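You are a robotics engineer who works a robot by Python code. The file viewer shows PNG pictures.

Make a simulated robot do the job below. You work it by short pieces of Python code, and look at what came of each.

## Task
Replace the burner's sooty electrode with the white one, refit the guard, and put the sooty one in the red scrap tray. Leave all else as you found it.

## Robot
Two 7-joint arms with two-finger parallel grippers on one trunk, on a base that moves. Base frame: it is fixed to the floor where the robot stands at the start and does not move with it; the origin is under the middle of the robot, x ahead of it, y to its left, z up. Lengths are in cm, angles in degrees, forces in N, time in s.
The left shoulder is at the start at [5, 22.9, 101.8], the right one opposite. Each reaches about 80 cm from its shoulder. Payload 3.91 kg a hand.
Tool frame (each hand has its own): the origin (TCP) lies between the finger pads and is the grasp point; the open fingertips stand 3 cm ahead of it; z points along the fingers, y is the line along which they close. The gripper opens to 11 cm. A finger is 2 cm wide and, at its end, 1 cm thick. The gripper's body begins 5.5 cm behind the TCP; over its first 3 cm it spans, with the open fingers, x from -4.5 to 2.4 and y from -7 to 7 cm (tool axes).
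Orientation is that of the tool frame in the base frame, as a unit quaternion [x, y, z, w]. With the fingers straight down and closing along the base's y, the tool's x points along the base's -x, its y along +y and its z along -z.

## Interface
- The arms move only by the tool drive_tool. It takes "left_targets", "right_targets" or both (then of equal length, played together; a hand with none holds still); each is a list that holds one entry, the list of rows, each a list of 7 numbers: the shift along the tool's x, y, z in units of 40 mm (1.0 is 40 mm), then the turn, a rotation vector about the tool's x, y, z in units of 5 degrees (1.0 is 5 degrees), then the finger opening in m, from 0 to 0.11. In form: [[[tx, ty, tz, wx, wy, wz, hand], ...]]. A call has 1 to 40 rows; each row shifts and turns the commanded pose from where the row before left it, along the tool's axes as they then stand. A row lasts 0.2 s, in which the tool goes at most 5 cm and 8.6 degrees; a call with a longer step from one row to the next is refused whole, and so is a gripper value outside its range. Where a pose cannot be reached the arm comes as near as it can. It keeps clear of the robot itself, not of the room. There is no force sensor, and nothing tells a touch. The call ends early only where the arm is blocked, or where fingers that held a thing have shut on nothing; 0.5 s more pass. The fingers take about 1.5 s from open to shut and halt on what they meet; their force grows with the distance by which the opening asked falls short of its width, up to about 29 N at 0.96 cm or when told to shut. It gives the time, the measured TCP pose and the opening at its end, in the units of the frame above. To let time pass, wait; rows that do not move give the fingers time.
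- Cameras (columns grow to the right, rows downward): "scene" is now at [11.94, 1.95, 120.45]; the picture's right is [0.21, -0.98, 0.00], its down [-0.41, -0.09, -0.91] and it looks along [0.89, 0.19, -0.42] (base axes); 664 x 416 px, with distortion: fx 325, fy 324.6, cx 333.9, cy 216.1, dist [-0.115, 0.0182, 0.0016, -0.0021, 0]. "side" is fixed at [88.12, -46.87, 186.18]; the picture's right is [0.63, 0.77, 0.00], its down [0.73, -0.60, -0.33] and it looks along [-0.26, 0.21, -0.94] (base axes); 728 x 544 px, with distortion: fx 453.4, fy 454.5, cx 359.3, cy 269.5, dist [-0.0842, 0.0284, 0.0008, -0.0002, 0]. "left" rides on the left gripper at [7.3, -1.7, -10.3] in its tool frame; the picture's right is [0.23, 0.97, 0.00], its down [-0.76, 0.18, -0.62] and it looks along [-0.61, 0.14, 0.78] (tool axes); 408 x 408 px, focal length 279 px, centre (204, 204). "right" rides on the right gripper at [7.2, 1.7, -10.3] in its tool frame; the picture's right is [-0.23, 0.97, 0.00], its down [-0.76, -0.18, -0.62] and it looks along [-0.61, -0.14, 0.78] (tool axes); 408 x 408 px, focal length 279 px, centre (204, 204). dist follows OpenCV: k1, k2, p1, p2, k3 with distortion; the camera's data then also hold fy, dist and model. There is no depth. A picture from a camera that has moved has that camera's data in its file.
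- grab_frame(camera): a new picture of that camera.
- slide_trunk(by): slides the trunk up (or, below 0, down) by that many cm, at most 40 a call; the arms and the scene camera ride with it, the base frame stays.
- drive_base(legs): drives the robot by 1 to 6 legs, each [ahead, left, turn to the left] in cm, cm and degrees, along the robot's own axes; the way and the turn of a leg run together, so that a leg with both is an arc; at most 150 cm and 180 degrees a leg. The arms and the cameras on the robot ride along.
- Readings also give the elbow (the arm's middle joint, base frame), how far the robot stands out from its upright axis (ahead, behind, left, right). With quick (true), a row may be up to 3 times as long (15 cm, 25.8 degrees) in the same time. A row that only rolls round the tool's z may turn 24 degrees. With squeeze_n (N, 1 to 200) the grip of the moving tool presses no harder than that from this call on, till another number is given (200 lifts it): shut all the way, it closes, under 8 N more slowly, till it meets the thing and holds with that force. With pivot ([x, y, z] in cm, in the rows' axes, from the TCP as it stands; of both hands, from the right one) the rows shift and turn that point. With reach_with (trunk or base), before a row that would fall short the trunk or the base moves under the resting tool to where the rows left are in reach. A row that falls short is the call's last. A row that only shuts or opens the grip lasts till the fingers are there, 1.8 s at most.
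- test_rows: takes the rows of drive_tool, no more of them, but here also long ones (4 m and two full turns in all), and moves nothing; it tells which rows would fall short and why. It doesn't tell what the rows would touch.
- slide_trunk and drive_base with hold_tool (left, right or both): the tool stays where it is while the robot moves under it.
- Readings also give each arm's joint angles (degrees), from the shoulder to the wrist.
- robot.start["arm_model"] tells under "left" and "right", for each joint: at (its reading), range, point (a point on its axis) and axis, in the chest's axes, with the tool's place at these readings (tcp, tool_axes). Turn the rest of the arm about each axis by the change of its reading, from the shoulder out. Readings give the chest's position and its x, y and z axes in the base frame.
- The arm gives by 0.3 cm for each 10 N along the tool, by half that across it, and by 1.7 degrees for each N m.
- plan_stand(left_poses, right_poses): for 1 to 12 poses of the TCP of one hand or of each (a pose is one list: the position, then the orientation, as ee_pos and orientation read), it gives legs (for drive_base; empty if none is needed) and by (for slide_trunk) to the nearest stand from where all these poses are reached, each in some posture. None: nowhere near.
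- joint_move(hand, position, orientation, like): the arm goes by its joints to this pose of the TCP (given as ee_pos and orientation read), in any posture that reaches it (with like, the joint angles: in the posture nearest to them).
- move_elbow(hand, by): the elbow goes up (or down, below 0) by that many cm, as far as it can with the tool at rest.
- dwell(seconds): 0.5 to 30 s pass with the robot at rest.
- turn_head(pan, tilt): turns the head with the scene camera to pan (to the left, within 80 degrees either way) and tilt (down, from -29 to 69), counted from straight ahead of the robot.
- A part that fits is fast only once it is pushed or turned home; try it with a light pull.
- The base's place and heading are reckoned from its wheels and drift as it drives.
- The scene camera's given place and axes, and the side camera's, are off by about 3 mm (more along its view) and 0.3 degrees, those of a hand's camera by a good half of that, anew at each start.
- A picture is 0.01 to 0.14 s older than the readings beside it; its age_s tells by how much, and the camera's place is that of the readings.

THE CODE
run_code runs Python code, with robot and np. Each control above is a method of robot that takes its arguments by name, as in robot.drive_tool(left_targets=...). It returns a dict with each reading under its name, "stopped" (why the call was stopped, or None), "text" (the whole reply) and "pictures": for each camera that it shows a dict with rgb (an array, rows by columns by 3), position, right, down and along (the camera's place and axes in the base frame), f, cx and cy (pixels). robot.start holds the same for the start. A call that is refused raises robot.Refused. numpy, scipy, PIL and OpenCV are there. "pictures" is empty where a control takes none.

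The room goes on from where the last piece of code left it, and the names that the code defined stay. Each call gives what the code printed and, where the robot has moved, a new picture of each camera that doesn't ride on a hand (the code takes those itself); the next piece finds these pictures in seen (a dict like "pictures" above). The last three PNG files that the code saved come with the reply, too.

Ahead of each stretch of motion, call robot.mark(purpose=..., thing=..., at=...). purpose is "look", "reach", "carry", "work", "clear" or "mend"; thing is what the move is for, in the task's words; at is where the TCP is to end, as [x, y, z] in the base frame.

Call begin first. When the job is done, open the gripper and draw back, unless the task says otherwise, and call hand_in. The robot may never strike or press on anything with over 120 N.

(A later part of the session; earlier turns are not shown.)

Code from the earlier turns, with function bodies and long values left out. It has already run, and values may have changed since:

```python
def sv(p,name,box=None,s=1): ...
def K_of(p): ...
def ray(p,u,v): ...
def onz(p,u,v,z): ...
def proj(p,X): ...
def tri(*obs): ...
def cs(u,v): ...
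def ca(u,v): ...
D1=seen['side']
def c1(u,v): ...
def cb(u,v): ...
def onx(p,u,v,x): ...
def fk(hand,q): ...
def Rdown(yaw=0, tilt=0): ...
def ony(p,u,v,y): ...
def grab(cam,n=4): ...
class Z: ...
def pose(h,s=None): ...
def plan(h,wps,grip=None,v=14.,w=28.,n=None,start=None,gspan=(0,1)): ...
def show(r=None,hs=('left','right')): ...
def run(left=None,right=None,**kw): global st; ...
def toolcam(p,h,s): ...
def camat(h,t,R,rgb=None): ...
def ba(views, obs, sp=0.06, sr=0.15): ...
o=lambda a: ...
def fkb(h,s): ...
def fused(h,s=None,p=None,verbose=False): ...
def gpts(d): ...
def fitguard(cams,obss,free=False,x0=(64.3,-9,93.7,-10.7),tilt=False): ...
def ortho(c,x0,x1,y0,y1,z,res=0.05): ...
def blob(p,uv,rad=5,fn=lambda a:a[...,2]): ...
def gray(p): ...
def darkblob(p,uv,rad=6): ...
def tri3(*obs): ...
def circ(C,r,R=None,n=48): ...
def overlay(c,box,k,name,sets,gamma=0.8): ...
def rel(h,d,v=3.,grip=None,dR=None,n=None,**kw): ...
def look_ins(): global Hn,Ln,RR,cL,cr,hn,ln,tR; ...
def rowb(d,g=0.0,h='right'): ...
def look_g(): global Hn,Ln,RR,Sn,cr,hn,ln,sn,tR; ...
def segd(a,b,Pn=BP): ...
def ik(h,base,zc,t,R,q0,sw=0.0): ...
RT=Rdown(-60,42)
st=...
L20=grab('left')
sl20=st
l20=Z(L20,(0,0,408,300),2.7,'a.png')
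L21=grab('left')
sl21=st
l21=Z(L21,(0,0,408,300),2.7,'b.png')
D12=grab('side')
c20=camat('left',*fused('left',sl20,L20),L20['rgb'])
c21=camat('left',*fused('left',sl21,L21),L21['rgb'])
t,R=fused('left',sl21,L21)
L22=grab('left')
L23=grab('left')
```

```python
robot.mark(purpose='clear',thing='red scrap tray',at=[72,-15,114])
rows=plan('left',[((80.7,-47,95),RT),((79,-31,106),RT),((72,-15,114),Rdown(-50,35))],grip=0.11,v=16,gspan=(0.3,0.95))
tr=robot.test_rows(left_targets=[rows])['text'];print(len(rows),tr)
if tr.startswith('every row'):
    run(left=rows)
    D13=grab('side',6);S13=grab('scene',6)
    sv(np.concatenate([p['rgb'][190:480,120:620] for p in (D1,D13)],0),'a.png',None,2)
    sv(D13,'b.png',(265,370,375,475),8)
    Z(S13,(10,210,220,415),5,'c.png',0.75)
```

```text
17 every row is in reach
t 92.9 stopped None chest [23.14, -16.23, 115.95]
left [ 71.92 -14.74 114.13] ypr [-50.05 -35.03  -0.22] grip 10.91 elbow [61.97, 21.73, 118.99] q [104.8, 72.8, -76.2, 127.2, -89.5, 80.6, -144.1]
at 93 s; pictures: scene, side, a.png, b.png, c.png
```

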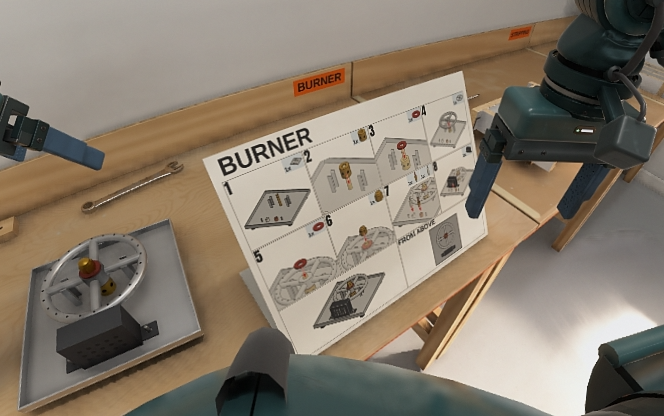

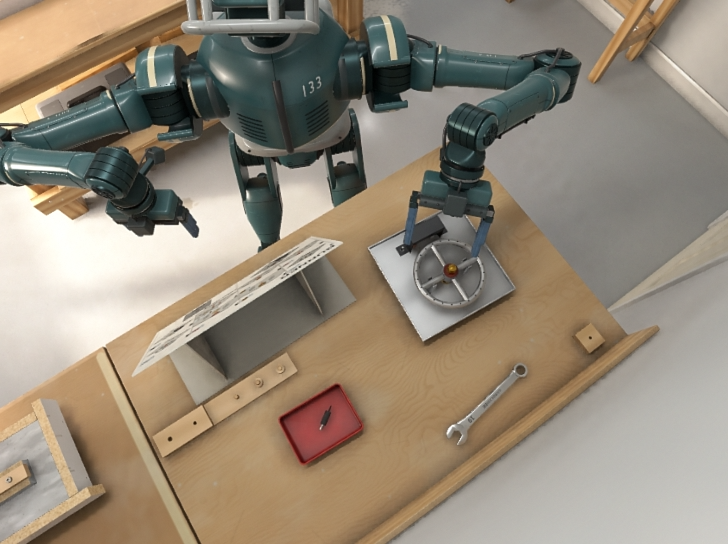

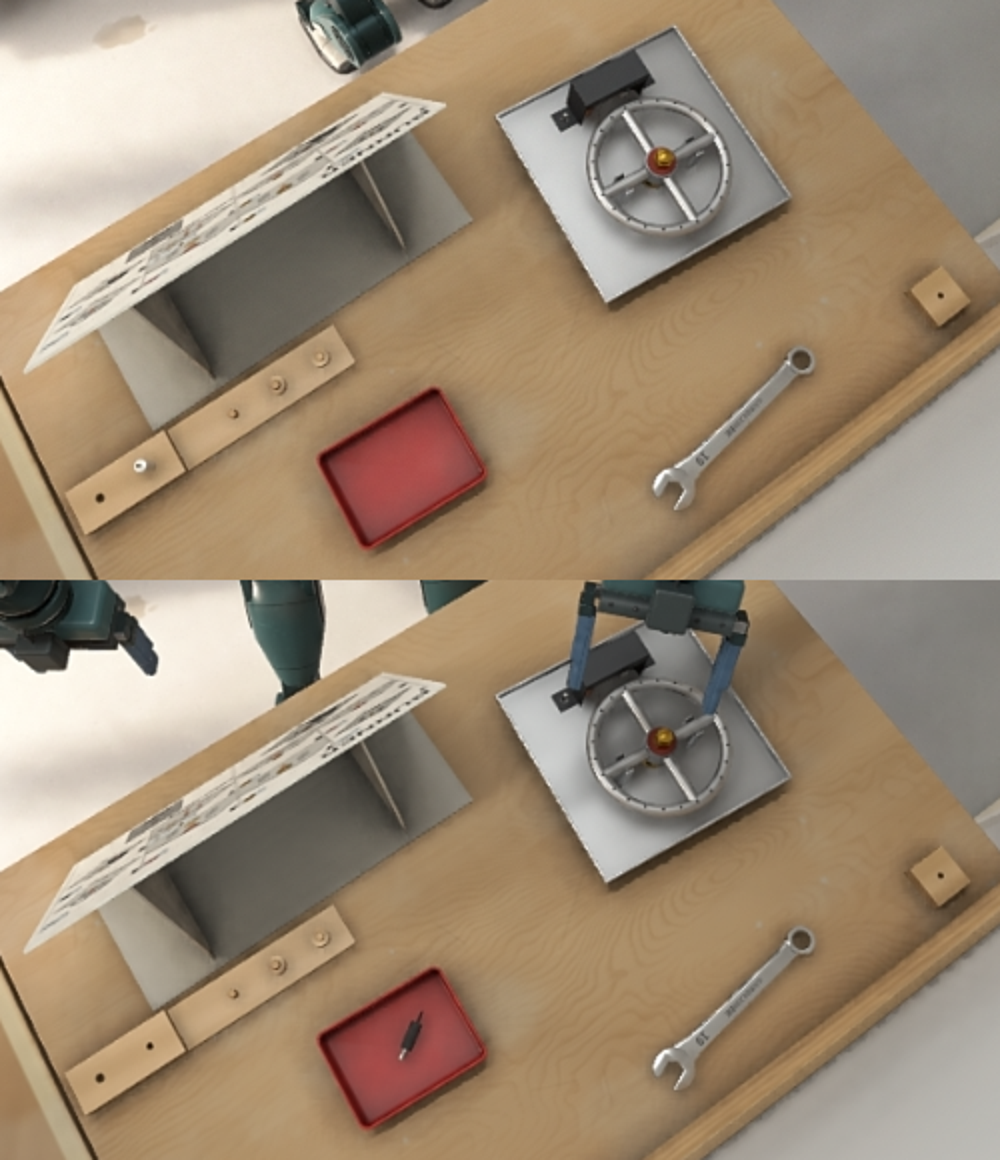

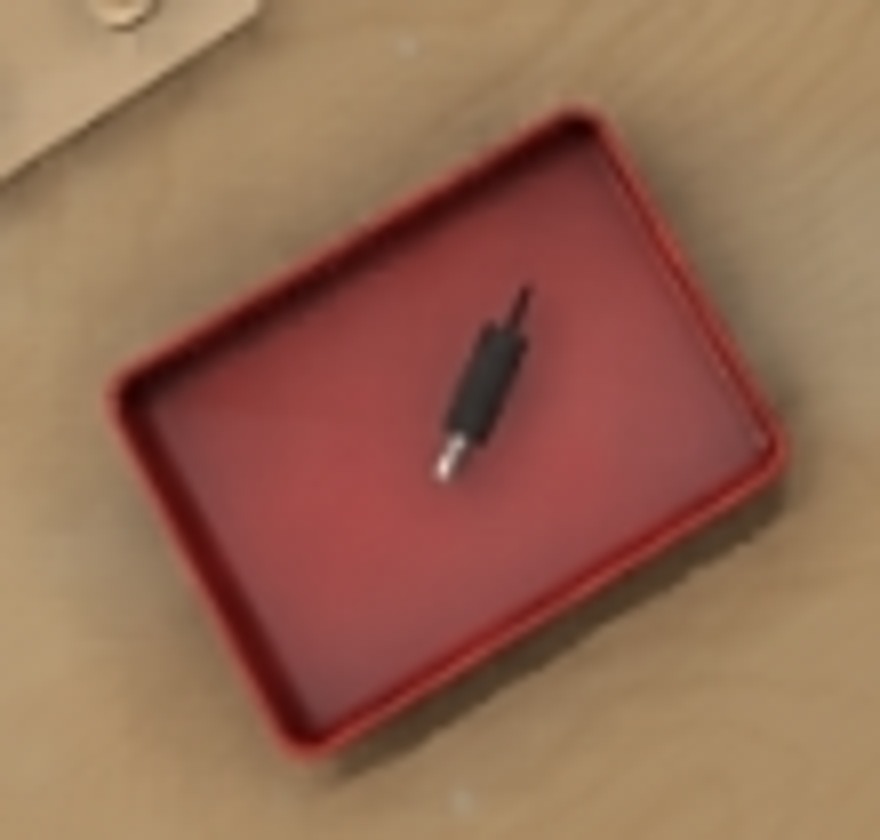

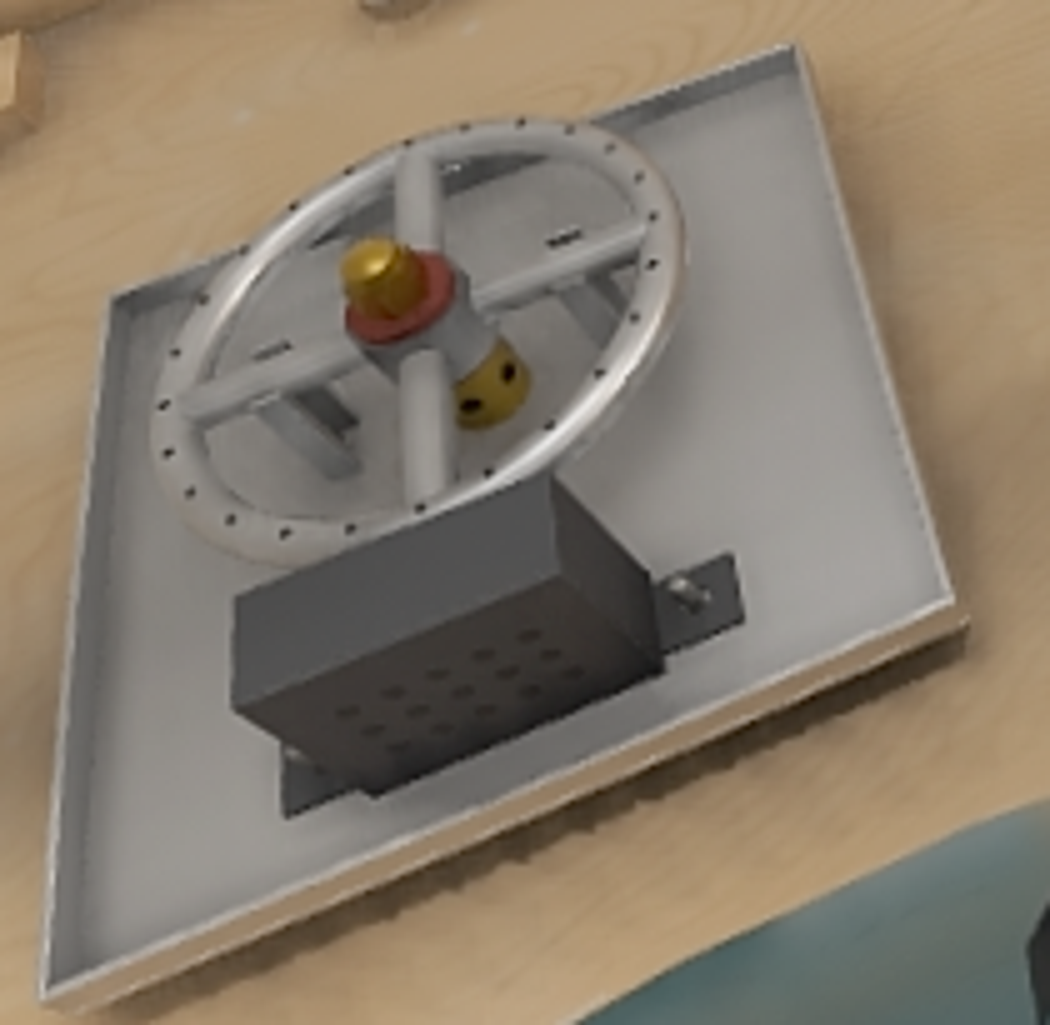

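Request:
hand_in()

```text
Handed in.
```

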